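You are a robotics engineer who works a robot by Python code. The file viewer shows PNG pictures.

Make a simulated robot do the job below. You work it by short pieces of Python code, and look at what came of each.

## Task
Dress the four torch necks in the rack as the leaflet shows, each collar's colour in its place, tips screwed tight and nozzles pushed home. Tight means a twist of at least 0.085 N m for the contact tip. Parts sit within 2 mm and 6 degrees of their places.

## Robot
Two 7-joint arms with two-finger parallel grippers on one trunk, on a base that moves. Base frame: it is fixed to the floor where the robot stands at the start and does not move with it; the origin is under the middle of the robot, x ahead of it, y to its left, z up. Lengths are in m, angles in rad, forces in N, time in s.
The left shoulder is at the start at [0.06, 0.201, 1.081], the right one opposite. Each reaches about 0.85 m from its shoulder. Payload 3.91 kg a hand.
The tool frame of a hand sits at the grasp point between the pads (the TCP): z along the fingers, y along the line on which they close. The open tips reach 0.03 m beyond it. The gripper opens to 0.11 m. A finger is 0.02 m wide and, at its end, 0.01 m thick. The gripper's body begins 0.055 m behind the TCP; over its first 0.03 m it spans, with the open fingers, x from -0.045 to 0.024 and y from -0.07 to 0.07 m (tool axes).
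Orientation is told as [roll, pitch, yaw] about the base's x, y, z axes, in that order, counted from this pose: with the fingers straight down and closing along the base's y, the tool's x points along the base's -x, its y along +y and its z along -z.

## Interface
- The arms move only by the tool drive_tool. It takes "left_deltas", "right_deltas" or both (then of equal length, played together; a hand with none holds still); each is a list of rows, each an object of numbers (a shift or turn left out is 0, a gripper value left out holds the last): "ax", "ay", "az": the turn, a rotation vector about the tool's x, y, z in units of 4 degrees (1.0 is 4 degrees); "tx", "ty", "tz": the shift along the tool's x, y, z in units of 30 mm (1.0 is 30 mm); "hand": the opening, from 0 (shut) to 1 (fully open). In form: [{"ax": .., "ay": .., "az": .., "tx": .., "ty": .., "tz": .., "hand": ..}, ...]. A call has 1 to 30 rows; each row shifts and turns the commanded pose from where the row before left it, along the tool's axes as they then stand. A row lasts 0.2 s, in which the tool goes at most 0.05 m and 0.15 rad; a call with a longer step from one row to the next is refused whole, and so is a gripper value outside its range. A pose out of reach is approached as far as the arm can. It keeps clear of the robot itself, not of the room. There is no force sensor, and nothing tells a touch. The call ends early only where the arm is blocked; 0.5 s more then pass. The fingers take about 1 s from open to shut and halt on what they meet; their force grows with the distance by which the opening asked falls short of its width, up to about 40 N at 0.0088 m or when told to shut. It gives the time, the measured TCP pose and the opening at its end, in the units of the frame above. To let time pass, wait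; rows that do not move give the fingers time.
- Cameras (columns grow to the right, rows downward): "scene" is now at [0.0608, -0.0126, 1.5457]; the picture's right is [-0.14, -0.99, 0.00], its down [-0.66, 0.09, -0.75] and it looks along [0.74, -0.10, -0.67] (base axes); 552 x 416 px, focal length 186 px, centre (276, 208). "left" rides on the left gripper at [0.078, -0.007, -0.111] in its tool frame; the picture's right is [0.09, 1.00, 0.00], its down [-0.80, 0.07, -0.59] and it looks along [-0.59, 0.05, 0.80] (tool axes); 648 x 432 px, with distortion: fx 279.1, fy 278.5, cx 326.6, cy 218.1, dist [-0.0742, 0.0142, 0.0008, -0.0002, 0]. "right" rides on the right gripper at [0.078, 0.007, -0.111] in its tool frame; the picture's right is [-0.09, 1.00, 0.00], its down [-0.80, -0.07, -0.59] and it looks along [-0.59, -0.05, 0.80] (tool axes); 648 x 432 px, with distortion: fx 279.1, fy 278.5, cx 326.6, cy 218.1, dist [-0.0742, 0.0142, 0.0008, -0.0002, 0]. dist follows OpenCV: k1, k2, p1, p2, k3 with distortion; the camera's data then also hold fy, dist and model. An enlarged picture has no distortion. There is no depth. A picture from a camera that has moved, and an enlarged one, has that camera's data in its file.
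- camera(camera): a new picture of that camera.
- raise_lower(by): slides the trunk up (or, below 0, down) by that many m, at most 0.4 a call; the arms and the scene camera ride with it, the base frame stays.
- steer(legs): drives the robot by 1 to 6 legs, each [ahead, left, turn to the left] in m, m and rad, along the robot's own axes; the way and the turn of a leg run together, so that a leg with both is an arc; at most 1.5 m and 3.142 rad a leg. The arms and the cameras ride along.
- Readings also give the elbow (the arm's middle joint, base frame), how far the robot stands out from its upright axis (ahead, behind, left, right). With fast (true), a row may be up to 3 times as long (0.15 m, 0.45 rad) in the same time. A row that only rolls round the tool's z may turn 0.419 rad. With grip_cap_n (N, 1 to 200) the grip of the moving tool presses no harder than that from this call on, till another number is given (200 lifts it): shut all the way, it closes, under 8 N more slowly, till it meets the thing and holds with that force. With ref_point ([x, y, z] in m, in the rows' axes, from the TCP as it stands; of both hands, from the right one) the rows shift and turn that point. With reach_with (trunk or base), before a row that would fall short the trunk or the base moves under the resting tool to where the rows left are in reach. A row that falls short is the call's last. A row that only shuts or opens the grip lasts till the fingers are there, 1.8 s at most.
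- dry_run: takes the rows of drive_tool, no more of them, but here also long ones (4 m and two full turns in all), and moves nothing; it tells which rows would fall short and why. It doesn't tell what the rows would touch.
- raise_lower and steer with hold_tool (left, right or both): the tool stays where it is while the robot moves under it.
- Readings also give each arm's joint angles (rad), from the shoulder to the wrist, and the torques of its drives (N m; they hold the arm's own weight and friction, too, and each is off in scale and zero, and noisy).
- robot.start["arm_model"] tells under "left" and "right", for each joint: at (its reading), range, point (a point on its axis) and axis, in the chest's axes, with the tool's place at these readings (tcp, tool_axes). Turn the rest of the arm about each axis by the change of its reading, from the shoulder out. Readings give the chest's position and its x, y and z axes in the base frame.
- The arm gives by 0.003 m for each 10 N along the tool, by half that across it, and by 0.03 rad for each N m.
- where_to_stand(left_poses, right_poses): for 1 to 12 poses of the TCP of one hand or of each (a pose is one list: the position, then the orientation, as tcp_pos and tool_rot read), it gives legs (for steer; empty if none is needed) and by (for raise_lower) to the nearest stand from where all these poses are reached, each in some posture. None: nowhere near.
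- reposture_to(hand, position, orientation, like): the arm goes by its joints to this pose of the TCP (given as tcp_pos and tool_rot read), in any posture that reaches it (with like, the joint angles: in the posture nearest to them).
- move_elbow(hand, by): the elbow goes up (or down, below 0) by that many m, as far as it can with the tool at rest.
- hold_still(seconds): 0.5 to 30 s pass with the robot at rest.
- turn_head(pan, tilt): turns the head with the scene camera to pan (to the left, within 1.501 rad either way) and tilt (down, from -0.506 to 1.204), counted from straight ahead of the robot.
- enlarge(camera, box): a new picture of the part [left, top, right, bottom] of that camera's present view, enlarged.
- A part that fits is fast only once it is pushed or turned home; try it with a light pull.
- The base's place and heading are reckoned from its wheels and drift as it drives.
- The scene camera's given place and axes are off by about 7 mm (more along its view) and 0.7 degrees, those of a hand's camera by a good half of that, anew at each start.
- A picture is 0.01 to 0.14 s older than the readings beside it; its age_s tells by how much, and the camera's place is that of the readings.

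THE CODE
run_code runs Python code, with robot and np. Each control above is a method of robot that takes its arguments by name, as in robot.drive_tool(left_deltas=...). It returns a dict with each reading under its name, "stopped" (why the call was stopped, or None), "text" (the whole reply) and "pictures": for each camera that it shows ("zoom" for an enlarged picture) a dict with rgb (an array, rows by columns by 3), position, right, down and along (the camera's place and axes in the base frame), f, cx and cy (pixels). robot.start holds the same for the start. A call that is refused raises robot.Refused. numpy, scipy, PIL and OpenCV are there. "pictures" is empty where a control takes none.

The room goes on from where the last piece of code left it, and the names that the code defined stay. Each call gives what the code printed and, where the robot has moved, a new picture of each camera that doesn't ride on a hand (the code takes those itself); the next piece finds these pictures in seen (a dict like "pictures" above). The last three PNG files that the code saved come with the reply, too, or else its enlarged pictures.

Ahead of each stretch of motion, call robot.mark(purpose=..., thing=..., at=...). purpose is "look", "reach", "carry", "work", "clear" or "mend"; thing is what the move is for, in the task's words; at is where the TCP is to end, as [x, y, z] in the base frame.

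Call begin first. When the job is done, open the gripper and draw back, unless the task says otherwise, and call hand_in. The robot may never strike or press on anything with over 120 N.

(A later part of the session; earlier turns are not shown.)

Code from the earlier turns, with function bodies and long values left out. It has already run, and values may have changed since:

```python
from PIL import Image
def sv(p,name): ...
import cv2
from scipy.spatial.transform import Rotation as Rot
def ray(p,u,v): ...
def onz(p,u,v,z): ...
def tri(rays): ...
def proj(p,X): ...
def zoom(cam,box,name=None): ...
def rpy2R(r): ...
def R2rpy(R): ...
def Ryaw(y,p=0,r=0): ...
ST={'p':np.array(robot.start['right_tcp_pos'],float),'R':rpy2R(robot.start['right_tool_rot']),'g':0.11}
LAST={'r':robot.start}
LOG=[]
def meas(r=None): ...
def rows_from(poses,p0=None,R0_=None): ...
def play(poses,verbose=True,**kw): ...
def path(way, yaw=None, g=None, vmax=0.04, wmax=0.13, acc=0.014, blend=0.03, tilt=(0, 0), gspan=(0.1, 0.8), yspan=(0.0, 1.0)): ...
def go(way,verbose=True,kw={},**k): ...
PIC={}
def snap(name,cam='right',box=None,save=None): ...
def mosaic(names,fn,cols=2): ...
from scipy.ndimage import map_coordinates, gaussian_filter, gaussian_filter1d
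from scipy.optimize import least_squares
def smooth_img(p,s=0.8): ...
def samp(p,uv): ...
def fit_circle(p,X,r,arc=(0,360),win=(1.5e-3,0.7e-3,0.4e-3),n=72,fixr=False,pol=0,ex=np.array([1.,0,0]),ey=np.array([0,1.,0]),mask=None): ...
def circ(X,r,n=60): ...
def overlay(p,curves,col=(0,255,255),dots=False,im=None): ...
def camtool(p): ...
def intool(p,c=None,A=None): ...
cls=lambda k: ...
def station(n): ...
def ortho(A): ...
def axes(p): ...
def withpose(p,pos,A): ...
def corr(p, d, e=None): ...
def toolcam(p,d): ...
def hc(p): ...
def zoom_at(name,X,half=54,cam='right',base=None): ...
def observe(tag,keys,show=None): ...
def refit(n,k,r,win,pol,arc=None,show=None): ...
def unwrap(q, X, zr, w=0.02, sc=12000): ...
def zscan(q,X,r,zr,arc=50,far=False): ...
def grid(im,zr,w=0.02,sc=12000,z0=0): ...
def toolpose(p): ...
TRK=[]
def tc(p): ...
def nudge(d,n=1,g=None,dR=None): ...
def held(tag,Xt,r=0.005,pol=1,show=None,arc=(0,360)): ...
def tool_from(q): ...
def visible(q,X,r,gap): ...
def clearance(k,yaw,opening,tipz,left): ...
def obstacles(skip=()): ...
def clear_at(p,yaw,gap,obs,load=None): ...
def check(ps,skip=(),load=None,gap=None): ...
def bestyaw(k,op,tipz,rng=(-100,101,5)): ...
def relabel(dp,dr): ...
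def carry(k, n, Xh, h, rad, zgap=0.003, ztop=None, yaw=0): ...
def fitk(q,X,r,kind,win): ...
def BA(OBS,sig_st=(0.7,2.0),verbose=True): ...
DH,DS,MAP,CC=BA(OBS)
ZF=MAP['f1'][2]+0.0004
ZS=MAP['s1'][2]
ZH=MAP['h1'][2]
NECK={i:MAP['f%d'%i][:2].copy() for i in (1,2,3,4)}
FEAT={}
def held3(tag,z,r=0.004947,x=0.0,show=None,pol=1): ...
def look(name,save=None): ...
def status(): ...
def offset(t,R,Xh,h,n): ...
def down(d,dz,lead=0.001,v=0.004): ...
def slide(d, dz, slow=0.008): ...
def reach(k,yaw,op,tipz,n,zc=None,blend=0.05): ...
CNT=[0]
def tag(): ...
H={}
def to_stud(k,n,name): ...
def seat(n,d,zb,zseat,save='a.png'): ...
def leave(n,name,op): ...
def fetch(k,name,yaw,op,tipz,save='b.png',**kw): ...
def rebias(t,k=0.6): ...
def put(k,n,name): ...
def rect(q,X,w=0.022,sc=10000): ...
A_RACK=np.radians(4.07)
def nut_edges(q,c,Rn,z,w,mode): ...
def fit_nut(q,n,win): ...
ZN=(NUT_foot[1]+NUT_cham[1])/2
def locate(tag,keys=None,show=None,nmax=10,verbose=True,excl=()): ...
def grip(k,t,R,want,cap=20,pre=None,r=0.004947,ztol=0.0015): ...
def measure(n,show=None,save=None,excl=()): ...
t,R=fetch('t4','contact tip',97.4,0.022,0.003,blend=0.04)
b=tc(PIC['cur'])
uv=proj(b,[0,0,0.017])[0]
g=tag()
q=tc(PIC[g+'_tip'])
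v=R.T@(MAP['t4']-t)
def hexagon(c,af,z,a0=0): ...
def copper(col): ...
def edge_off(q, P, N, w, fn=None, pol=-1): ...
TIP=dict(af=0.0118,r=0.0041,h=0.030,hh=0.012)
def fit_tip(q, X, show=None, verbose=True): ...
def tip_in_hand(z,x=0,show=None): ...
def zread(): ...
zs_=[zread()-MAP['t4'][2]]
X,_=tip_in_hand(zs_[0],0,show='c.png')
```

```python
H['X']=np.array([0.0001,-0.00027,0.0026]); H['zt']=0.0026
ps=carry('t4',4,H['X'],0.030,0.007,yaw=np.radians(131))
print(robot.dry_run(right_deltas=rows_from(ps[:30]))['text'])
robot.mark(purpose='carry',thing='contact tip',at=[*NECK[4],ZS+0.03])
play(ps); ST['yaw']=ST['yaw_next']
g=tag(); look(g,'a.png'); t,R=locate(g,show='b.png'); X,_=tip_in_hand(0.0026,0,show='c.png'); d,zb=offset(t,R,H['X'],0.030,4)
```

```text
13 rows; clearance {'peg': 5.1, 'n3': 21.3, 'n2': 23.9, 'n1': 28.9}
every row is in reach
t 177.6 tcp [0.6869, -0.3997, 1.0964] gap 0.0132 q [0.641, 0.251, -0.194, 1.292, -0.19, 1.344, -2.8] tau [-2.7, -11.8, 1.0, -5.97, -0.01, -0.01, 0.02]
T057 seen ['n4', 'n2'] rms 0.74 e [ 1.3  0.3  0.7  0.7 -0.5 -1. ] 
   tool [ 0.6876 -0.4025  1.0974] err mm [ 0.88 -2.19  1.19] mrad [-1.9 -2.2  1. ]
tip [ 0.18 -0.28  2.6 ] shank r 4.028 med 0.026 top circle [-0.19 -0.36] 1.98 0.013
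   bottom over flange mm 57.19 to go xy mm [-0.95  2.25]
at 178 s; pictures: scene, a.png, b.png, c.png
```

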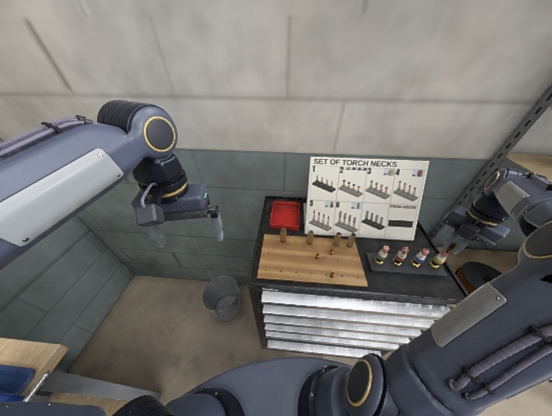

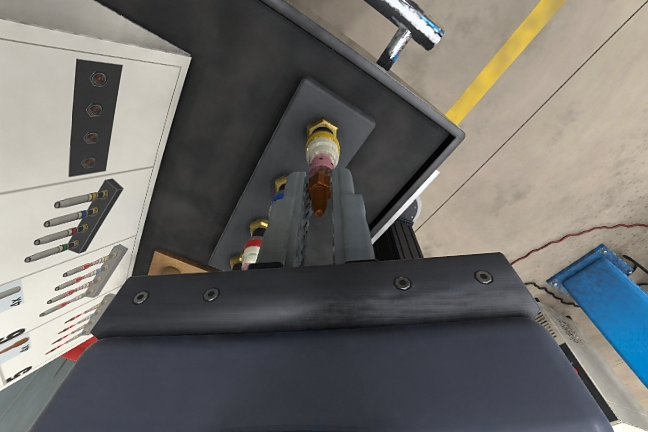

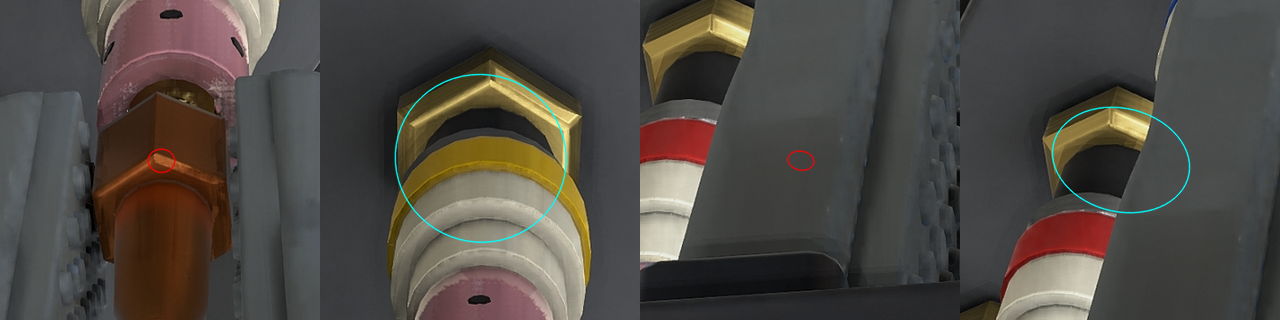

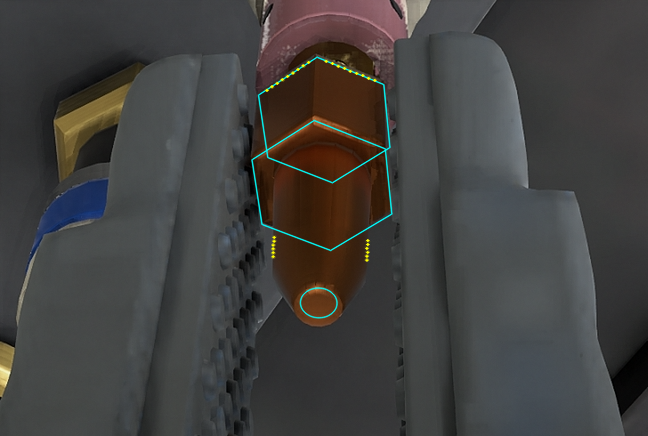

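```python
A=[];B=[];A2=[];B2=[]
for k in TRK:
    M=np.c_[np.eye(3),k['R'][:,:2]]
    A2.append(M); B2.append((k['tcp']-k['t'])*1e3)
    if 'tv' in k and len(PIC[k['name']].get('ob',[]))>=3: A.append(M); B.append((k['tcp']-k['tv'])*1e3)
for a,b in ((A,B),(A2,B2)):
    a=np.concatenate(a);b=np.concatenate(b); x=np.linalg.lstsq(a,b,rcond=None)[0]; r=(a@x-b).reshape(-1,3); print(len(r),np.round(x,2),'sd',np.round(r.std(0),2),np.round(np.sqrt(np.diag(np.linalg.inv(a.T@a)))*r.std(),2))
e=PIC['cur']['e']
q=corr(snap('V1',box=[265,105,385,185]),DH,e); c=NECK[4]
cur=[circ(np.r_[c,ZF+0.045],0.0079),circ(np.r_[c,ZF+0.045],0.005),circ(np.r_[c,ZF+0.027],0.0091),circ(np.r_[c,ZF+0.009],0.0124),circ(np.r_[c,ZF-0.004],0.012),hexagon(c,NUT_foot[0]*np.sqrt(3),NUT_foot[1],4.07),hexagon(c,NUT_cham[0]*np.sqrt(3),NUT_cham[1],4.07)]
mosaic([q['rgb'],overlay(q,cur)],'a.png')
```

```text
49 [-0.9   0.59  0.31 -0.45 -0.09] sd [0.62 0.69 0.8 ] [0.29 0.29 0.1  0.29 0.29]
65 [-0.76  1.05 -0.07 -0.32 -0.6 ] sd [0.72 0.89 0.82] [0.19 0.19 0.1  0.19 0.19]
at 178 s; pictures: a.png
```

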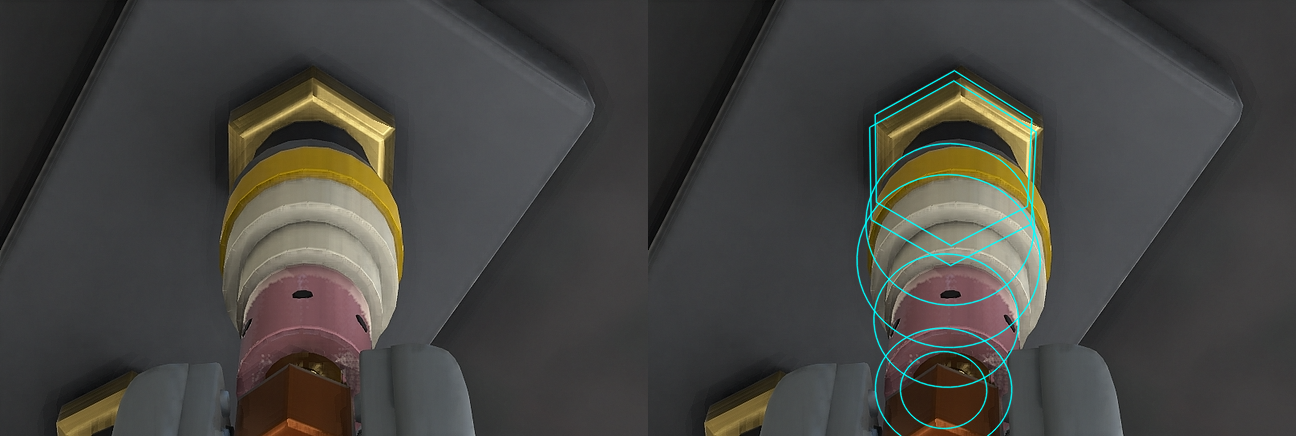

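```python
def nut_coarse(q,n,rng=0.0035):
    c=NECK[n]; v=(q['position'][:2]-c); v/=np.linalg.norm(v); s=np.arange(-0.005,0.00501,0.0001); prof=[];Ns=[]
    for k in range(6):
        a=A_RACK+np.radians(30+60*k); nrm=np.array([np.cos(a),np.sin(a)]); tg=np.array([-nrm[1],nrm[0]])
        if nrm@v<0.35: continue
        Rn,z=NUT_foot; b=c+nrm*Rn*0.866+np.outer(np.linspace(-0.25,0.25,11)*Rn,tg)
        P=np.concatenate([b[:,None]+s[None,:,None]*nrm,np.full((11,len(s),1),z)],2); col=samp(q,proj(q,P.reshape(-1,3))).reshape(11,-1,3)
        y=((col[...,0]+col[...,1])/2-col[...,2])/(col.mean(2)+25)*100; m=np.median(np.clip((y-4)/14,0,1),0)
        ins=np.convolve(m,np.r_[np.zeros(9),np.ones(8)]/8,'same'); out=np.convolve(m,np.r_[np.ones(8),np.zeros(9)]/8,'same')
        prof.append(ins-out); Ns.append(nrm)
    gx,gy=np.meshgrid(np.arange(-rng,rng,0.0001),np.arange(-rng,rng,0.0001)); G_=np.c_[gx.ravel(),gy.ravel()]
    sc=sum(np.interp(G_@nn,s,p) for nn,p in zip(Ns,prof))/len(Ns); i=sc.argmax(); return G_[i],sc[i]
def fit_nut(q,n,win):
    c=NECK[n].copy(); e=np.zeros(2)
    if win[0]>1e-3:
        e,sc=nut_coarse(q,n)
        if sc<0.5: return None
        win=(0.5e-3,0.35e-3)
    for w in win:
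        pts=nut_edges(q,c+e,*NUT_foot,w,'foot')+nut_edges(q,c+e,*NUT_cham,min(w,0.4e-3),'cham')
        if len(pts)<20: return None
        N=np.array([p[0] for p in pts]); b=np.array([p[1] for p in pts])*1e3
        if np.linalg.svd(N)[1][1]<1.8: return None
        s=least_squares(lambda x:N@x-b,[0,0],loss='cauchy',f_scale=0.08); e=e+s.x*1e-3
    return dict(X=np.r_[c+e,ZN],med=float(np.median(np.abs(s.fun))),n=len(pts))
q=hc(PIC['V1']); print(nut_coarse(q,4),fit_nut(q,4,(2e-3,)))
# the rack's top edges, from well-located earlier views
UX=np.array([np.cos(A_RACK),np.sin(A_RACK),0]); UY=np.array([-UX[1],UX[0],0]); RC=np.r_[np.mean([NECK[i] for i in NECK],0),NUT_foot[1]]
ims=[]
for nm in ['T032','T042','T047',g]:
    q=corr(PIC[nm],DH,PIC[nm]['e']); a=np.arange(-0.05,0.05,1/5000); b=np.arange(-0.135,0.135,1/5000)
    P=RC+a[:,None,None]*UX+b[None,:,None]*UY; uv=proj(q,P.reshape(-1,3)).reshape(len(a),len(b),2).astype(np.float32)
    im=cv2.remap(np.asarray(q['rgb']).astype(np.uint8),uv[...,0],uv[...,1],cv2.INTER_CUBIC); im=np.clip(im*1.7,0,255).astype(np.uint8)
    im[[75,425],::8]=(0,255,255); im[::8,[75,1275]]=(0,255,255); ims.append(im)
mosaic(ims[:2]+ims[3:],'a.png',1)
```

```text
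(array([-0.0019, -0.0019]), np.float64(0.935418904845944)) {'X': array([ 0.6851, -0.402 ,  0.9803]), 'med': 0.04300251844270587, 'n': 36}
at 178 s; pictures: a.png
```

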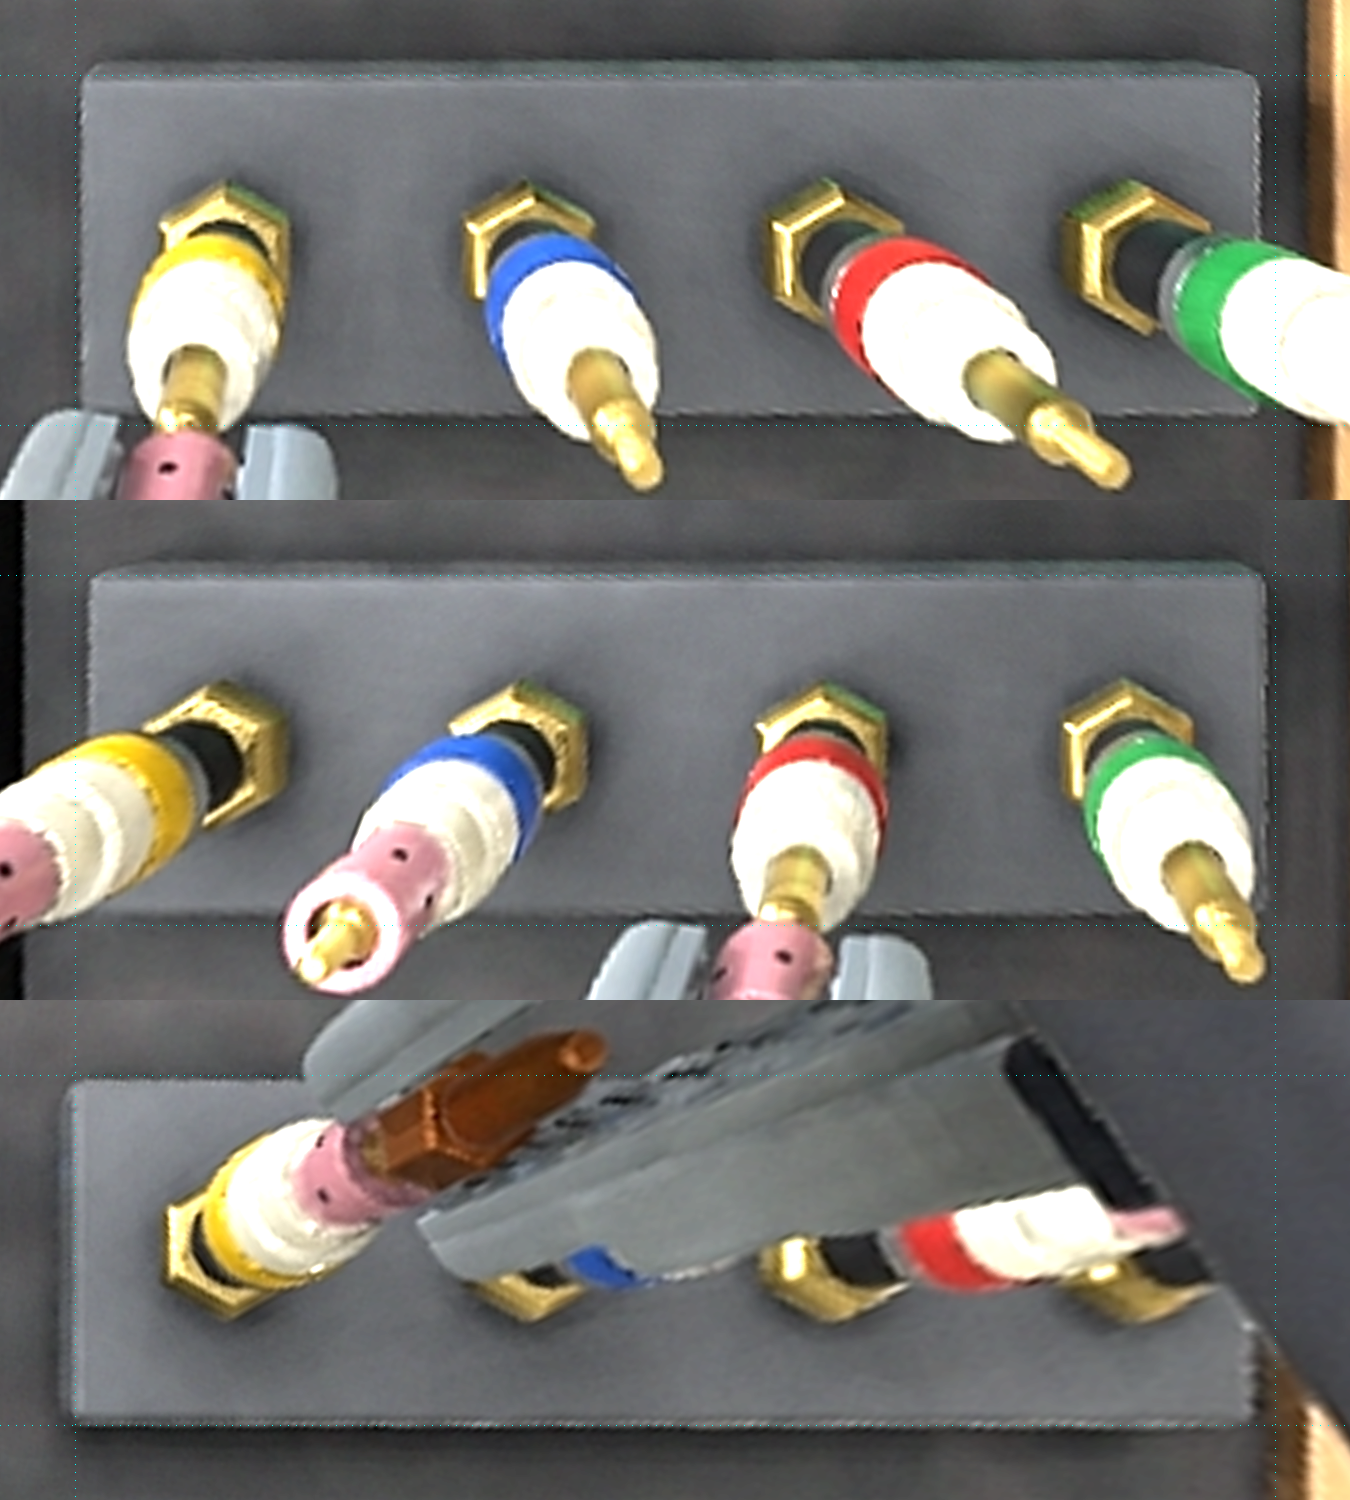

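```python
for k in TRK[-12:]: print(k['name'],round(np.degrees(R2rpy(k['R'])[2])),np.round((k['tcp']-k['t'])*1e3,1),np.round(Rot.from_matrix(k['Rm']@k['R'].T).as_rotvec()*1e3,1))
dr=np.array([Rot.from_matrix(k['R'].T@k['Rm']).as_rotvec()*1e3 for k in TRK]); print(dr.mean(0),dr.std(0))
DRM=dr.mean(0)*1e-3
def prior(p):
    # correction of the camera's given pose towards the TCP reading
    t,R=toolpose(p); tm=p['tcp']-np.array([-0.0009,0.0006,0.0003])-R@np.array([-0.00045,-0.0001,0]); Rm=p['R']@Rot.from_rotvec(-DRM).as_matrix()
    w=Rot.from_matrix(Rm@R.T).as_rotvec(); return np.r_[(tm-t)+np.cross(w,hc(p)['position']-t),w]*1e3*0.5
def locate(tag,keys=None,show=None,nmax=10,verbose=True,excl=()):
    p=PIC['cur']; e0=prior(p); q0=corr(p,DH,e0); t0,R0_=toolpose(p); gap=p['gap']
    def free(X,r):
        # not behind a finger
        for Y in circ(X,r,8):
            a=R0_.T@(q0['position']-t0); b=R0_.T@(Y-t0); s=a+np.linspace(0,1,120)[:,None]*(b-a)
            if ((np.abs(s[:,0])<0.011)&(s[:,2]<0.03)&(np.abs(s[:,1])>gap/2)&(np.abs(s[:,1])<gap/2+np.where(s[:,2]>0.003,0.0105,0.016))).any(): return False
        return True
    keys=keys or sorted([k for k in FEAT if k not in excl and visible(q0,FEAT[k][0],FEAT[k][1],0) and free(FEAT[k][0],FEAT[k][1]*0.9)],key=lambda k:np.linalg.norm((FEAT[k][0]-t0)[:2]))[:nmax]
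    pics={k:zoom_at(tag+'_'+k,FEAT[k][0]) for k in keys}; e=e0.copy(); ob=[]; ims=[]
    for it in range(3):
        ob=[];ims=[]
        for k in keys:
            X,r,kind=FEAT[k]; q=corr(pics[k],DH,e); d=X-q['position']
            if kind=='stud' and it==0: continue
            win=(2.5e-3,1.2e-3,0.7e-3,0.35e-3) if it==0 else ((0.7e-3,0.35e-3) if it==1 else (0.35e-3,0.25e-3))
            if kind=='nut':
                f=fit_nut(q,int(k[1]),(2e-3,))
                if f: f['r']=r
            else: f=fitk(q,X,r,kind,(0.35e-3,0.2e-3) if kind=='stud' else win)
            if f is None: continue
            ok=f['med']<{'stud':0.03,'nut':0.08}.get(kind,0.05) and abs(f['r']/r-1)<0.025 and np.linalg.norm(f['X']-X)<(0.005 if it<2 else 0.0008)
            uv=proj(q,f['X'])[0]
            if ok: ob.append((k,uv,f['r']/abs(d[2]),f['med']))
            if it==2 and show:
                im=overlay(q,[circ(f['X'],f['r'])] if kind!='nut' else [hexagon(f['X'],NUT_foot[0]*1.732,NUT_foot[1],4.07)],col=(0,255,255) if ok else (255,0,0)); u=int(np.clip(uv[0]-160,0,328)); v=int(np.clip(uv[1]-160,0,im.shape[0]-320)); ims.append(im[v:v+320,u:u+320])
        def res(e):
            out=[(e-e0)[:3]/0.7,(e-e0)[3:]/1.2]
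            for k,uv,ar,_ in ob:
                q=corr(pics[k],DH,e); X,r,kind=FEAT[k]
                out.append((proj(q,X)[0]-uv)/(1.5 if kind=='nut' else 1.0))
                if kind!='nut': out.append([(ar*(q['position'][2]-X[2])/r-1)/{'hole':0.004,'stud':0.03}.get(kind,0.008)])
            return np.concatenate(out)
        s=least_squares(res,e); e=s.x
    if show and ims: mosaic(ims,show,4)
    q=corr(p,DH,e); t,R=tool_from(q); p['e']=e; p['t']=t; p['Rt']=R; p['ob']=[(o[0],tag+'_'+o[0],o[1],o[2],0.8) for o in ob]
    TRK[-1].update(tv=t,Rv=R)
    if verbose: print(tag,'seen',[o[0] for o in ob],'rms',round(float(np.sqrt(np.mean(s.fun[6:]**2))),2) if ob else None,'e-e0',np.round(e-e0,1),'\n   tool',t,'err mm',np.round((t-ST['p'])*1e3,2),'mrad',np.round(Rot.from_matrix(R@ST['R'].T).as_rotvec()*1e3,1))
    return t,R
g=tag(); look(g); t,R=locate(g,excl=('s4',)); d,zb=offset(t,R,H['X'],0.030,4)
def stackview(n,fn,extra=()):
    c=NECK[n]; p=zoom_at('V',np.r_[c,ZF+0.035],half=66); q=corr(p,DH,PIC['cur']['e'])
    cur=[circ(np.r_[c,ZF+0.045],0.0079),circ(np.r_[c,ZH],0.00443),circ(np.r_[c,ZF+0.027],0.0091),circ(np.r_[c,ZF-0.004],0.012),hexagon(c,NUT_foot[0]*np.sqrt(3),NUT_foot[1],4.07)]+list(extra)
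    mosaic([q['rgb'],overlay(q,cur)],fn)
stackview(4,'a.png')
```

```text
T041 -40 [-0.7 -1.3  0.6] [0.2 0.3 0.5]
T042 0 [-1.5  0.3 -0.8] [-1.4  1.   0.2]
T043 0 [-1.1  1.1 -0.5] [-2.2  0.4 -2.2]
T044 10 [-1.2 -0.5  0.1] [-1.1 -0.9 -1.6]
T046 10 [ 0.6  0.1 -0.4] [ 0.3 -1.7 -0.1]
T047 0 [-0.1  1.2 -0.2] [-1.5  1.5  0.9]
T048 0 [-1.8  0.1 -0.2] [-0.5 -1.6 -0. ]
T049 0 [-0.8  0.8 -0.9] [-0.2 -1.4  1.6]
T050 98 [-0.1  1.3 -0.1] [-1.6  0.   1.2]
T053 98 [-0.5  1.6 -0.1] [-2.3 -0.6  2.1]
T055 98 [0.1 1.3 0.1] [ 2.   0.3 -2.3]
T057 131 [ 0.8  3.2 -0.3] [ 1.8  1.1 -1.4]
[ 0.0387 -0.1089 -0.2811] [1.2263 1.3887 1.1408]
T059 seen ['n4'] rms 0.28 e-e0 [ 0.8  0.5  0.   0.3 -0.5 -0.2] 
   tool [ 0.6879 -0.4012  1.0964] err mm [ 1.21 -0.97  0.2 ] mrad [-1.4 -1.7  0.9]
   bottom over flange mm 56.2 to go xy mm [-1.27  1.01]
at 178 s; pictures: a.png
```

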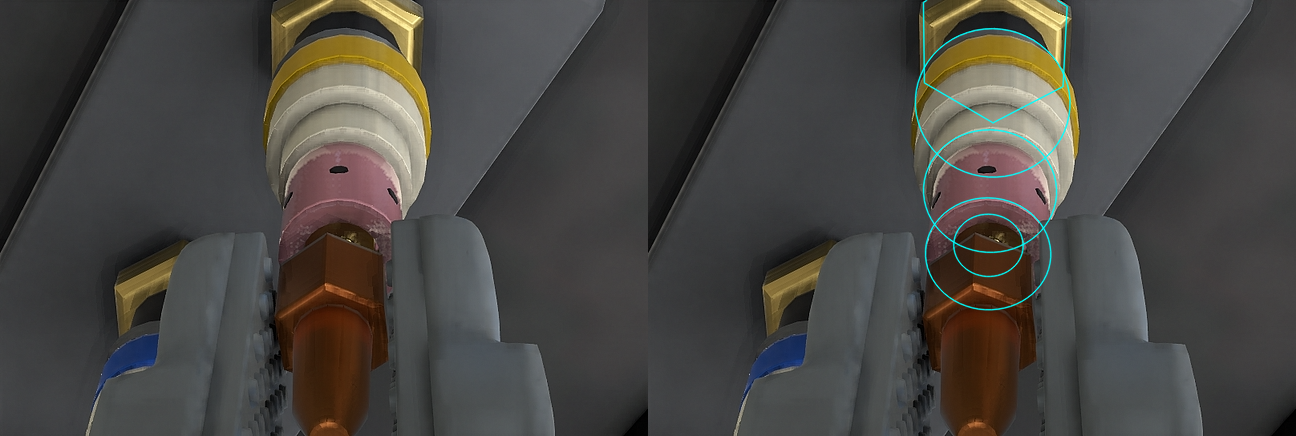

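```python
play(nudge([d[0]*0.4,d[1]*0.4,-0.0006])+nudge([d[0]*0.75,d[1]*0.75,-0.0018]))
g=tag(); look(g); t,R=locate(g,excl=('s4',)); X,_=tip_in_hand(0.0026,0); d,zb=offset(t,R,H['X'],0.030,4); stackview(4,'a.png')
```

```text
t 178.4 tcp [0.6846, -0.3996, 1.0948] gap 0.0132 q [0.641, 0.25, -0.194, 1.3, -0.192, 1.337, -2.798] tau [-3.22, -11.79, 0.96, -5.53, -0.03, -0.16, 0.05]
T060 seen ['n4'] rms 0.33 e-e0 [ 1.1 -0.  -0.2 -0.1 -0.8 -0.2] 
   tool [ 0.687  -0.4009  1.0954] err mm [ 1.24 -1.43  0.97] mrad [ 0.6 -1.7  0.7]
tip [ 0.18 -0.28  2.6 ] shank r 4.014 med 0.023 top circle [-0.18 -0.36] 1.97 0.015
   bottom over flange mm 55.17 to go xy mm [-0.34  0.65]
at 178 s; pictures: scene, a.png
```

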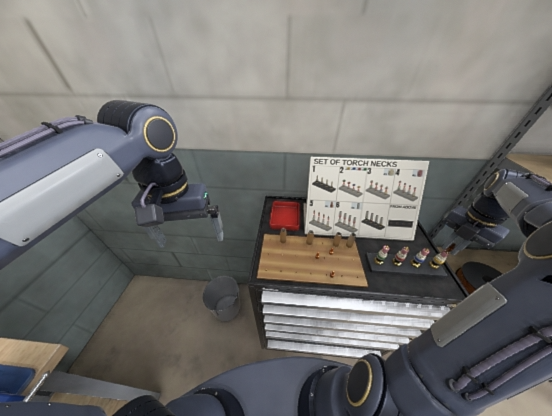

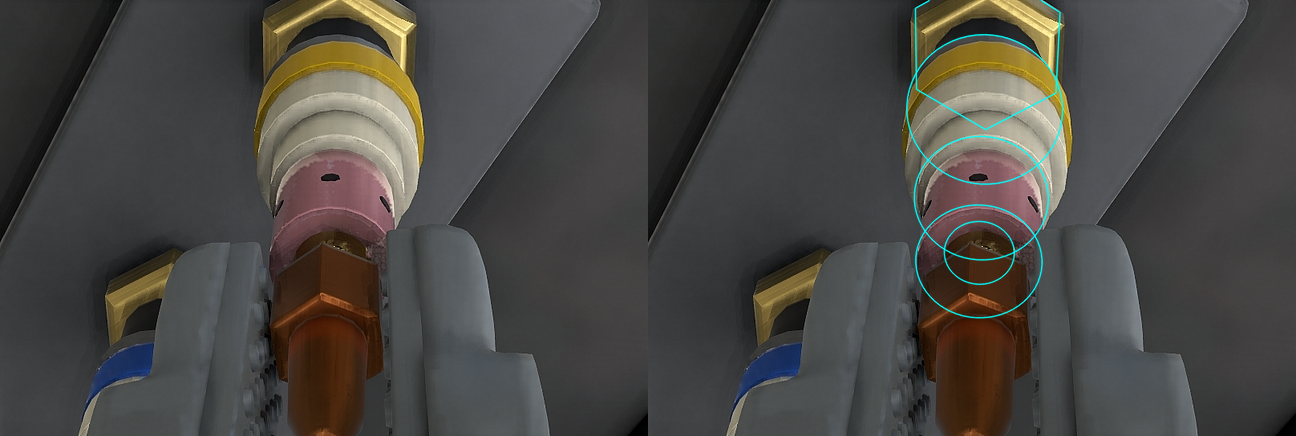

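```python
AM=robot.start['arm_model']['right']
def fk(qv,r=None):
    r=r or LAST['r']; Rr=np.eye(3); tt=np.zeros(3); P=[];Ax=[]
    for i in range(7):
        p=Rr@np.array(AM['point'][i])+tt; a=Rr@np.array(AM['axis'][i]); a/=np.linalg.norm(a); P.append(p);Ax.append(a)
        Q=Rot.from_rotvec(a*(qv[i]-AM['at'][i])).as_matrix(); Rr=Q@Rr; tt=Q@(tt-p)+p
    C=np.array(r['chest axes']).T; c=np.array(r['chest position'])
    return C@(Rr@np.array(AM['tcp'])+tt)+c,np.array(P)@C.T+c,np.array(Ax)@C.T
def force(tau0,r=None,below=0.03):
    # force of the room on the held part, from the change of the drives' torques
    r=r or LAST['r']; x,P,Ax=fk(r['right_joint angles']); x=x-[0,0,below]
    J=np.cross(Ax,x-P)[:6]; w=1/np.array([.4,.5,.3,.3,.07,.09]); dt=(np.array(r['right_joint torques'])-tau0)[:6]
    return np.round(-np.linalg.lstsq(J*w[:,None],dt*w,rcond=None)[0],1)
TAU0=np.mean([TRK[-1]['tau'],TRK[-2]['tau']],0)
def tipstate(n,show=None,pic=True):
    g=tag(); look(g); t,R=locate(g,excl=('s%d'%n,)); X,_=tip_in_hand(H['zt'],0); d,zb=offset(t,R,H['X'],0.030,n)
    print('   force',force(TAU0),'cmd bottom',round((ST['p'][2]-H['zt']-0.03-ZF)*1e3,2),'yaw',round(np.degrees(ST['yaw']),1))
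    if show: stackview(n,show)
    return d,zb
robot.mark(purpose='work',thing='contact tip',at=[*NECK[4],ZF+0.045+0.0326])
play(down(d*0.6,0.005,lead=0.0005,v=0.0015)); d,zb=tipstate(4,'a.png')
```

```text
t 179.7 tcp [0.6838, -0.3989, 1.0882] gap 0.0132 q [0.641, 0.255, -0.194, 1.314, -0.194, 1.321, -2.793] tau [-4.0, -11.49, 1.95, -6.43, 0.38, -0.43, 0.06]
T062 seen ['n4'] rms 0.41 e-e0 [ 1.2  0.7 -0.   0.4 -0.8 -0.3] 
   tool [ 0.6869 -0.3997  1.0887] err mm [ 1.33 -0.62 -0.7 ] mrad [ 0.3  0.7 -1.1]
tip [ 0.15 -0.26  2.6 ] shank r 4.013 med 0.038 top circle [-0.22 -0.34] 1.98 0.021
   bottom over flange mm 48.5 to go xy mm [-0.15 -0.53]
   force [-2.2 -0.8 -0.6] cmd bottom 49.2 yaw 131.0
at 180 s; pictures: scene, a.png
```

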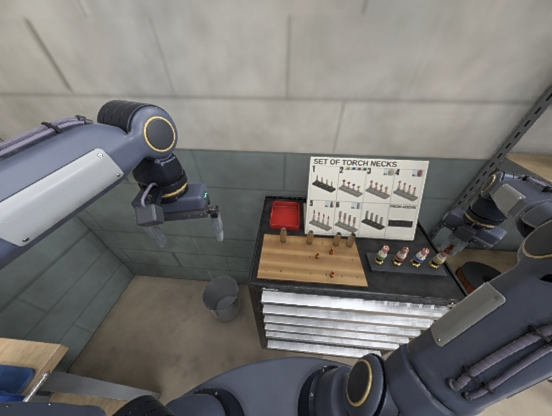

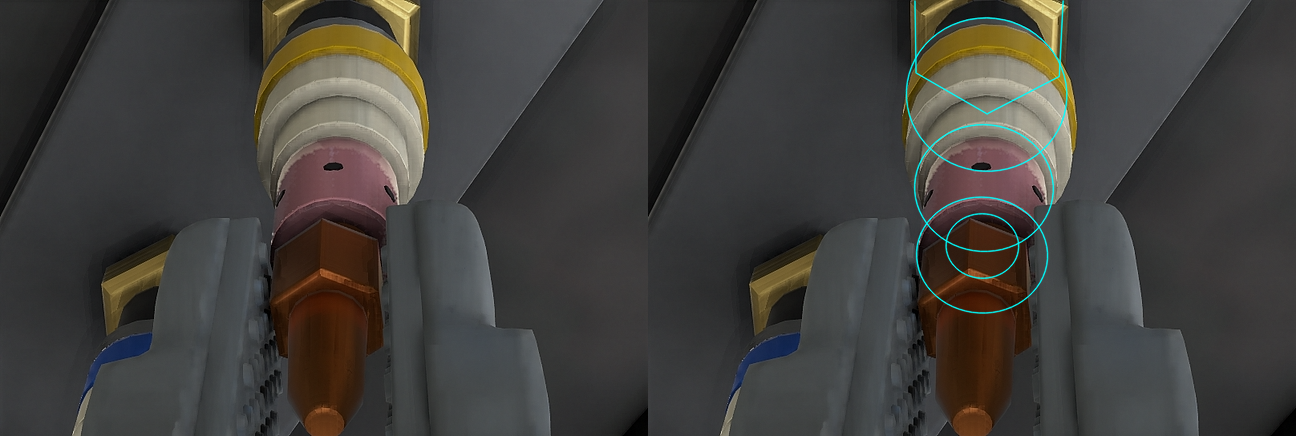

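```python
play(down([-0.0004,-0.0002],0.0025,lead=0.0005,v=0.0012)); d,zb=tipstate(4,'a.png')
```

```text
t 180.6 tcp [0.6849, -0.3976, 1.087] gap 0.0132 q [0.642, 0.253, -0.194, 1.319, -0.194, 1.316, -2.794] tau [-3.88, -11.74, 1.94, -5.93, 0.43, -0.38, 0.05]
T064 seen ['n4'] rms 0.1 e-e0 [ 0.3 -0.  -0.1 -0.  -0.2 -0.1] 
   tool [ 0.6866 -0.3998  1.0875] err mm [ 1.45 -0.49  0.61] mrad [-0.5  0.5  1. ]
tip [ 0.25 -0.25  2.6 ] shank r 4.005 med 0.038 top circle [-0.02 -0.33] 1.97 0.017
   bottom over flange mm 47.31 to go xy mm [ 0.13 -0.45]
   force [-2.  -1.2 -0.1] cmd bottom 46.7 yaw 131.0
at 181 s; pictures: scene, a.png
```

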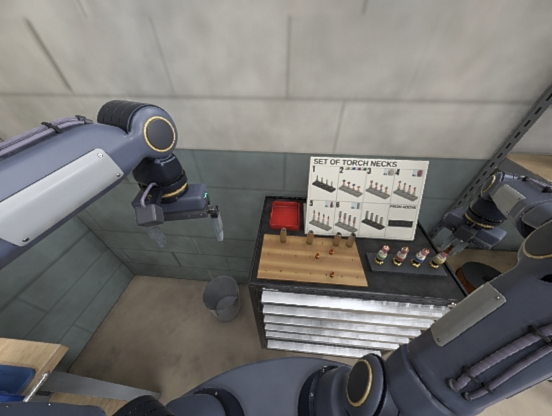

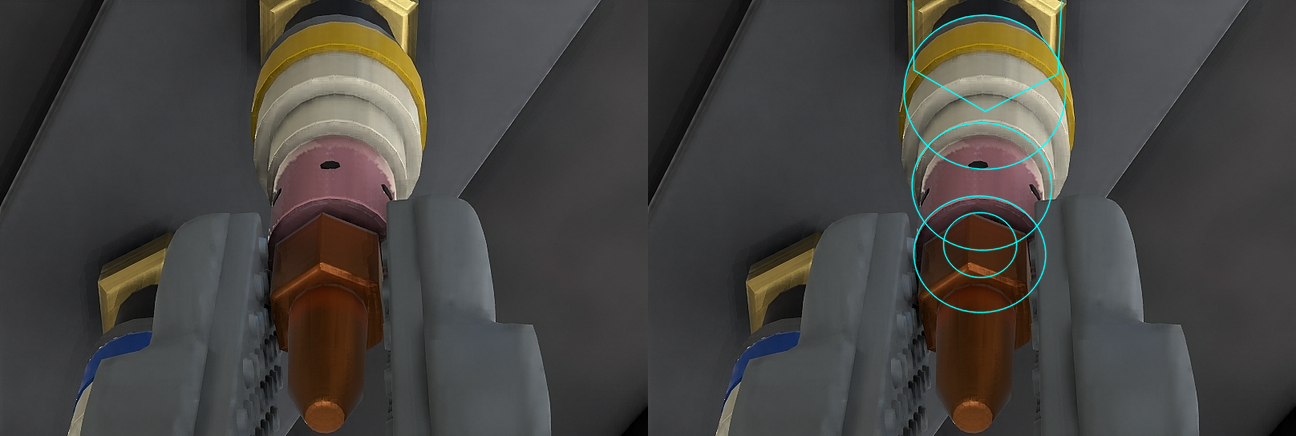

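```python
play(down([-0.0002,-0.0002],0.0016,lead=0.0005,v=0.0012)); d,zb=tipstate(4,'a.png')
```

```text
t 181.3 tcp [0.6848, -0.3976, 1.087] gap 0.0132 q [0.642, 0.253, -0.194, 1.321, -0.194, 1.314, -2.794] tau [-2.96, -10.19, 1.41, -4.23, 0.48, -0.32, -0.01]
T066 seen ['n4'] rms 0.12 e-e0 [ 0.4  0.  -0.1  0.  -0.3 -0.1] 
   tool [ 0.6866 -0.3998  1.0875] err mm [ 1.61 -0.23  2.21] mrad [-1.5 -1.   1.1]
tip [ 0.25 -0.26  2.6 ] shank r 4.017 med 0.036 top circle [ 0.01 -0.35] 1.97 0.012
   bottom over flange mm 47.31 to go xy mm [ 0.12 -0.47]
   force [-1.7 -1.3  4.7] cmd bottom 45.1 yaw 131.0
at 181 s; pictures: scene, a.png
```

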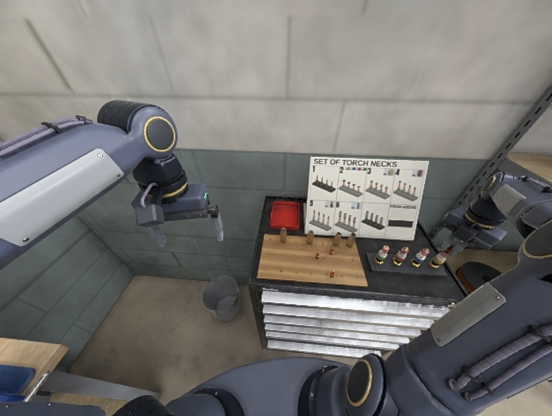

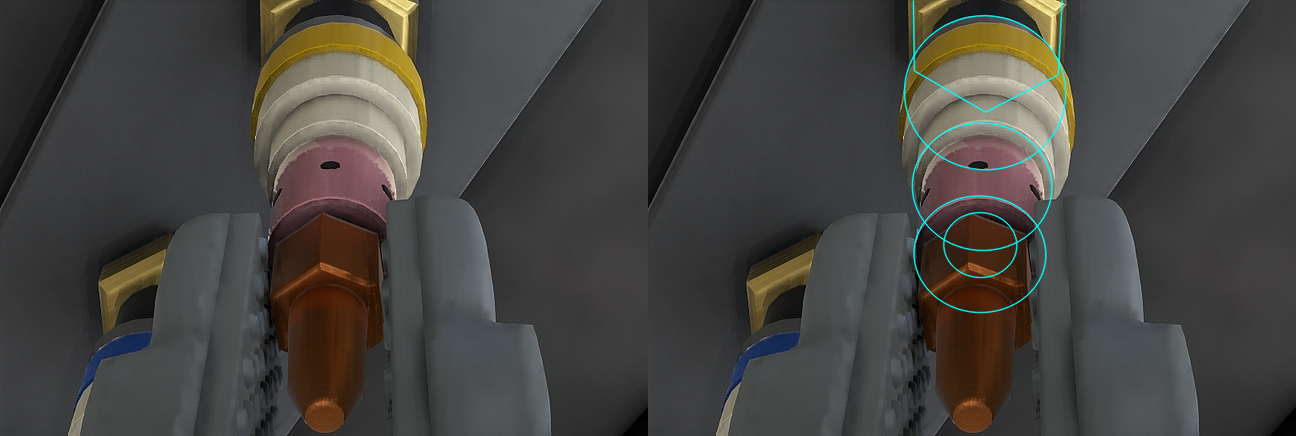

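```python
def turn(deg,step=23.0,hand=None,verbose=True,**kw):
    # clockwise from above for deg>0; rolls only
    n=max(1,int(np.ceil(abs(deg)/step+(0.8 if abs(deg)>2*step else 0)))); w=np.ones(n)
    if n>2: w[0]=w[-1]=0.6
    a=w/w.sum()*deg; rows=[dict(az=float(x/4)) for x in a]
    if hand is not None:
        for r_ in rows: r_['hand']=hand/0.11
        ST['g']=hand
    r=robot.drive_tool(right_deltas=rows,**kw); LAST['r']=r; LOG.append(r)
    ST['R']=ST['R']@Rot.from_rotvec([0,0,np.radians(deg)]).as_matrix(); ST['yaw']-=np.radians(deg)
    if r['stopped']: print('STOPPED',r['stopped'],r['text'])
    if verbose: status()
    return r
turn(131); d,zb=tipstate(4,'a.png')
```

```text
t 183.1 tcp [0.6886, -0.399, 1.0875] gap 0.0132 q [0.431, 0.269, -0.482, 1.323, -0.094, 1.292, -0.579] tau [-2.01, -9.8, -0.25, -2.75, -0.04, 1.52, 0.07]
T068 seen ['n4', 's3', 'n3', 's2', 'n2', 'n1'] rms 0.48 e-e0 [-0.8  0.1 -0.7 -0.3  1.   0.5] 
   tool [ 0.6873 -0.3999  1.0864] err mm [ 2.34 -0.41  1.14] mrad [ -0.8 -12.8   3.3]
tip [ 0.1  -0.31  2.6 ] shank r 4.004 med 0.029 top circle [ 0.2  -0.26] 1.49 0.024
   bottom over flange mm 46.24 to go xy mm [-0.63  0.06]
   force [ 5.8 -3.3  4. ] cmd bottom 45.1 yaw 0.0
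at 183 s; pictures: scene, a.png
```

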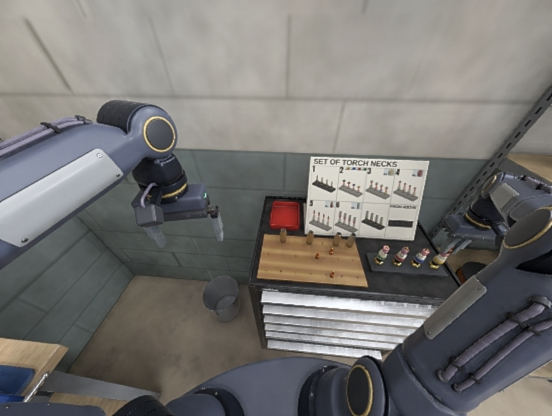

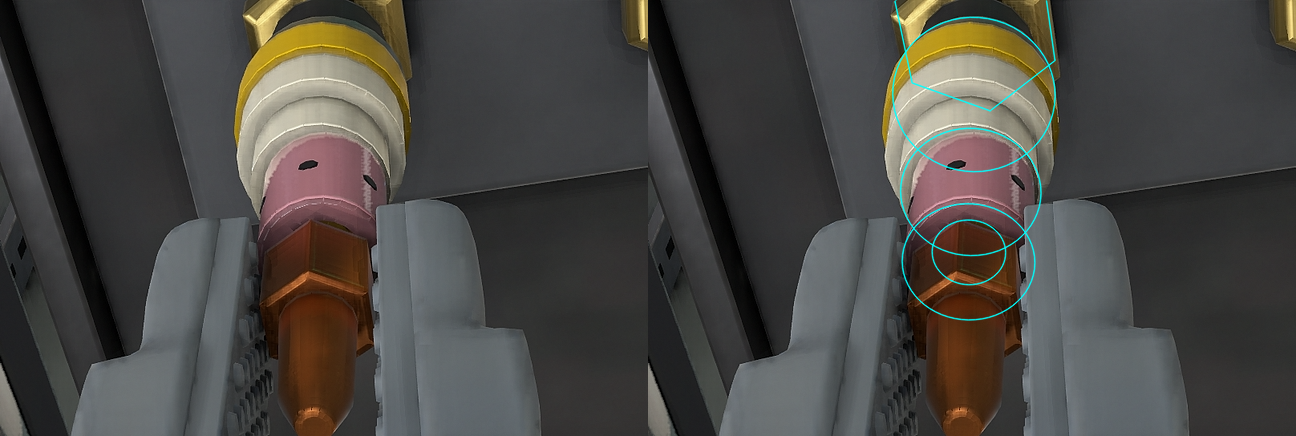

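```python
def hex_angle(q,X,rng=np.arange(-30,30,0.5)):
    sc=[]; im=smooth_img(q).sum(2); gy,gx=np.gradient(im); G_=np.hypot(gx,gy)
    for a0 in rng:
        s=0;cnt=0
        for k in (-1,0,1):
            for a in [np.radians(a0+30+60*k)] if abs(a0+30+60*k)<62 else []:
                n=np.array([np.cos(a),np.sin(a),0]); tg=np.array([-n[1],n[0],0]); best=0
                for dz in (0.0300,0.0184):
                    P=X+[0,0,dz]+np.outer(np.linspace(-0.003,0.003,15),tg)
                    vals=[]
                    for rr in np.arange(0.0056,0.0065,0.0001):
                        uv=proj(q,P+n*rr); u0=proj(q,P+n*(rr+0.0001))-uv; tt=uv[-1]-uv[0]; nn=np.array([-tt[1],tt[0]])/np.linalg.norm(tt)
                        vals.append(abs(np.mean(map_coordinates(gx,[uv[:,1],uv[:,0]],order=1)*nn[0]+map_coordinates(gy,[uv[:,1],uv[:,0]],order=1)*nn[1])))
                    best+=max(vals)
                s+=best; cnt+=1
        sc.append(s/2)
    sc=np.array(sc); return float(rng[sc.argmax()]),float(sc.max()/np.median(sc))
tips=[k for k in PIC if k.endswith('_tip')]
for k in tips[-7:]: print(k,hex_angle(tc(PIC[k]),H['X']))
mosaic([np.asarray(PIC[k]['rgb'])[30:370,200:450] for k in tips[-4:]],'b.png',4)
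```

```text
T056_tip (-1.0, 4.631458238332172)
T058_tip (-1.0, 3.4636660896117366)
T061_tip (-1.0, 3.99224382553814)
T063_tip (-1.5, 5.322183159157424)
T065_tip (-1.0, 5.343453172379574)
T067_tip (-1.5, 5.576575332837074)
T069_tip (-2.0, 4.078456530647465)
at 183 s; pictures: b.png
```

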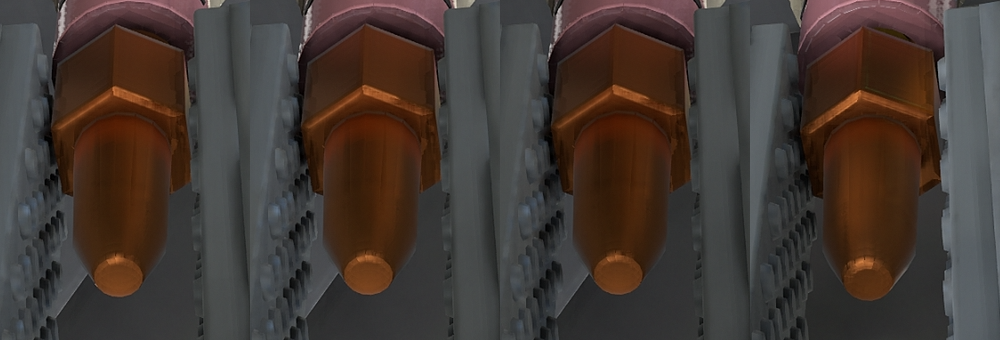

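```python
def tipstate(n,show=None):
    g=tag(); look(g); t,R=locate(g,excl=('s%d'%n,),verbose=False); X,_=tip_in_hand(H['zt'],0); d,zb=offset(t,R,H['X'],0.030,n)
    a=hex_angle(tc(PIC['T%03d_tip'%CNT[0]]),np.r_[X[:2],H['zt']])
    print('   seen',[o[0] for o in PIC[g]['ob']],'err',np.round((t-ST['p'])*1e3,1),'mrad',np.round(Rot.from_matrix(R@ST['R'].T).as_rotvec()*1e3,1),'force',force(TAU0),'cmd bottom',round((ST['p'][2]-H['zt']-0.03-ZF)*1e3,2),'yaw',round(np.degrees(ST['yaw']),1),'hex',a[0],round(a[1],1))
    if show: stackview(n,show)
    return d,zb
play(nudge([0.001,-0.0005,-0.0005]),verbose=False)
turn(90); d,zb=tipstate(4,'a.png')
```

```text
t 185.2 tcp [0.6858, -0.3986, 1.088] gap 0.0122 q [0.229, 0.316, -0.773, 1.318, 0.017, 1.299, 0.916] tau [-2.86, -8.15, 0.34, -4.38, 0.54, 0.12, -0.06]
tip [1.25 0.19 2.6 ] shank r 3.958 med 0.066 top circle [1.39 0.23] 1.45 0.031
   bottom over flange mm 46.57 to go xy mm [-0.03 -1.62]
   seen ['n4', 's3', 'n3'] err [1.2 1.5 2. ] mrad [-3.7 -5.4  0.2] force [-0.7 -1.8  6. ] cmd bottom 44.6 yaw -90.0 hex 20.5 1.4
at 185 s; pictures: scene, a.png
```

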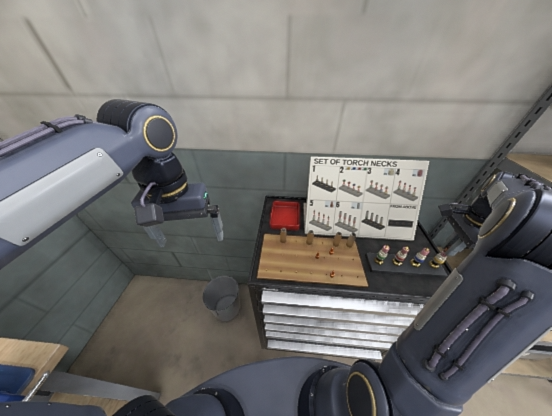

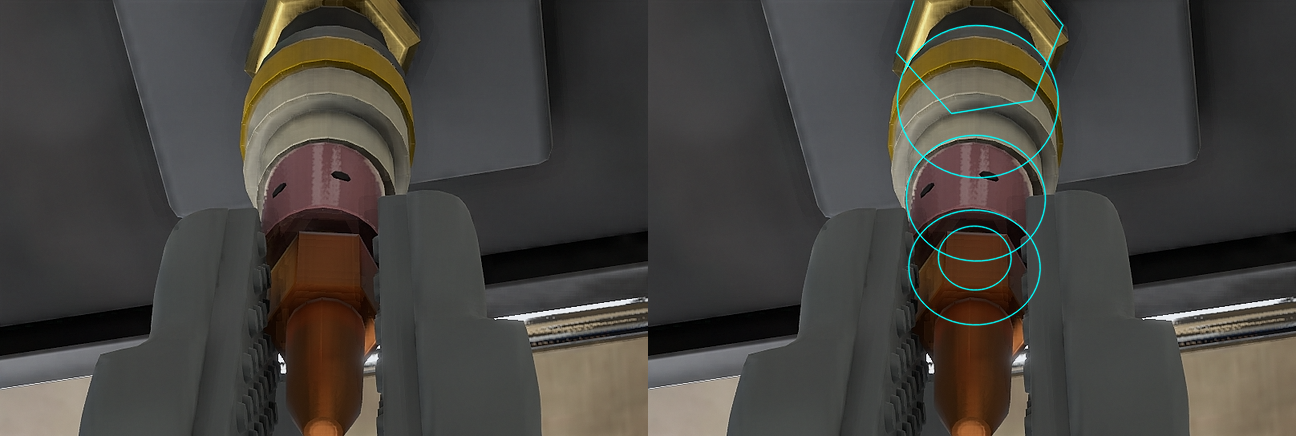

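```python
def grads(q):
    if '_g' not in q:
        im=smooth_img(q); q['_g']=(np.gradient(im,axis=1),np.gradient(im,axis=0))
    return q['_g']
def escore(q,P,T):
    gx,gy=grads(q); uv=proj(q,P); tt=proj(q,P+T*1e-4)-uv; nn=np.c_[-tt[:,1],tt[:,0]]/np.linalg.norm(tt,axis=1)[:,None]
    H_,W_=gx.shape[:2]; m=uv.astype(np.float32); a=cv2.remap(gx.astype(np.float32),m[None,:,0],m[None,:,1],cv2.INTER_LINEAR)[0]; b=cv2.remap(gy.astype(np.float32),m[None,:,0],m[None,:,1],cv2.INTER_LINEAR)[0]
    return np.sqrt(np.linalg.norm(a*nn[:,:1]+b*nn[:,1:],axis=1))
def tip_model(q,B,a0):
    # B: centre of the foot (world), a0: bearing of a hexagon corner (deg)
    v=(q['position']-B)[:2]; v/=np.linalg.norm(v); P=[];T=[]; z=np.array([0,0,1.])
    for k in range(6):
        a=np.radians(a0+30+60*k); n=np.array([np.cos(a),np.sin(a),0]); tg=np.array([-n[1],n[0],0])
        if n[:2]@v>0.45:
            for rr,h in ((0.00605,0.0001),(0.00605,0.0115)):
                P+=list(B+n*rr+z*h+np.outer(np.linspace(-0.003,0.003,9),tg)); T+=[tg]*9
    sd=np.array([-v[1],v[0],0])
    for s in (1,-1): P+=list(B+s*sd*0.004+np.outer(np.linspace(0.017,0.023,5),z)); T+=[z]*5
    th=np.linspace(0,2*np.pi,17)[:-1]; D=np.c_[np.cos(th),np.sin(th),0*th]; P+=list(B+z*0.0302+D*0.0015); T+=list(np.c_[-D[:,1],D[:,0],0*th])
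    return np.array(P),np.array(T)
def tip_on_neck(n,p=None,e=None,z0=0.0465,show=None):
    c=NECK[n]; p=p or zoom_at(tag()+'_on',np.r_[c,ZF+0.058]); q=corr(p,DH,PIC['cur']['e'] if e is None else e); q.pop('_g',None)
    v=(q['position'][:2]-c); v/=np.linalg.norm(v); sd=np.array([-v[1],v[0]])
    def sc(z,s,a): return escore(q,*tip_model(q,np.r_[c+s*sd,ZF+z],a)).mean()
    best=max(((sc(z,s,a),z,s,a) for z in z0+np.arange(-0.003,0.0031,0.0004) for s in np.arange(-0.0008,0.00081,0.0004) for a in np.arange(0,60,5.)))
    for dz,ds,da in ((0.0001,0.0001,1.5),(0.00005,0.00005,0.5)):
        _,z1,s1,a1=best; best=max(((sc(z1+i*dz,s1+j*ds,a1+k*da),z1+i*dz,s1+j*ds,a1+k*da) for i in range(-3,4) for j in range(-2,3) for k in range(-3,4)))
    s_,z,s,a=best; print('   tip foot over flange mm',round(z*1e3,2),'side',round(s*1e3,2),'corner bearing',round(a%60,1),'score',round(s_,2))
    im=overlay(q,[tip_model(q,np.r_[c+s*sd,ZF+z],a)[0]],dots=True)
    if show: Image.fromarray(im).save(show)
    return z,a%60,im
ims=[]
for nm,st in (('T063_tip','T062'),('T067_tip','T066'),('T069_tip','T068'),('T071_tip','T070')):
    print(nm); ims.append(tip_on_neck(4,PIC[nm],PIC[st]['e'],z0=0.047)[2][:,160:490])
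mosaic(ims,'a.png',4); print(LAST['r']['right_elbow'],LAST['r']['stands out'])
```

```text
T063_tip
   tip foot over flange mm 48.45 side 0.45 corner bearing 12.5 score 3.27
T067_tip
   tip foot over flange mm 47.25 side 0.2 corner bearing 12.5 score 3.19
T069_tip
   tip foot over flange mm 47.2 side 0.2 corner bearing 3.0 score 3.0
T071_tip
   tip foot over flange mm 47.55 side 0.05 corner bearing 49.5 score 3.34
[0.444, -0.2177, 1.3764] [0.404, 0.287, 0.377, 0.631]
at 185 s; pictures: a.png
```

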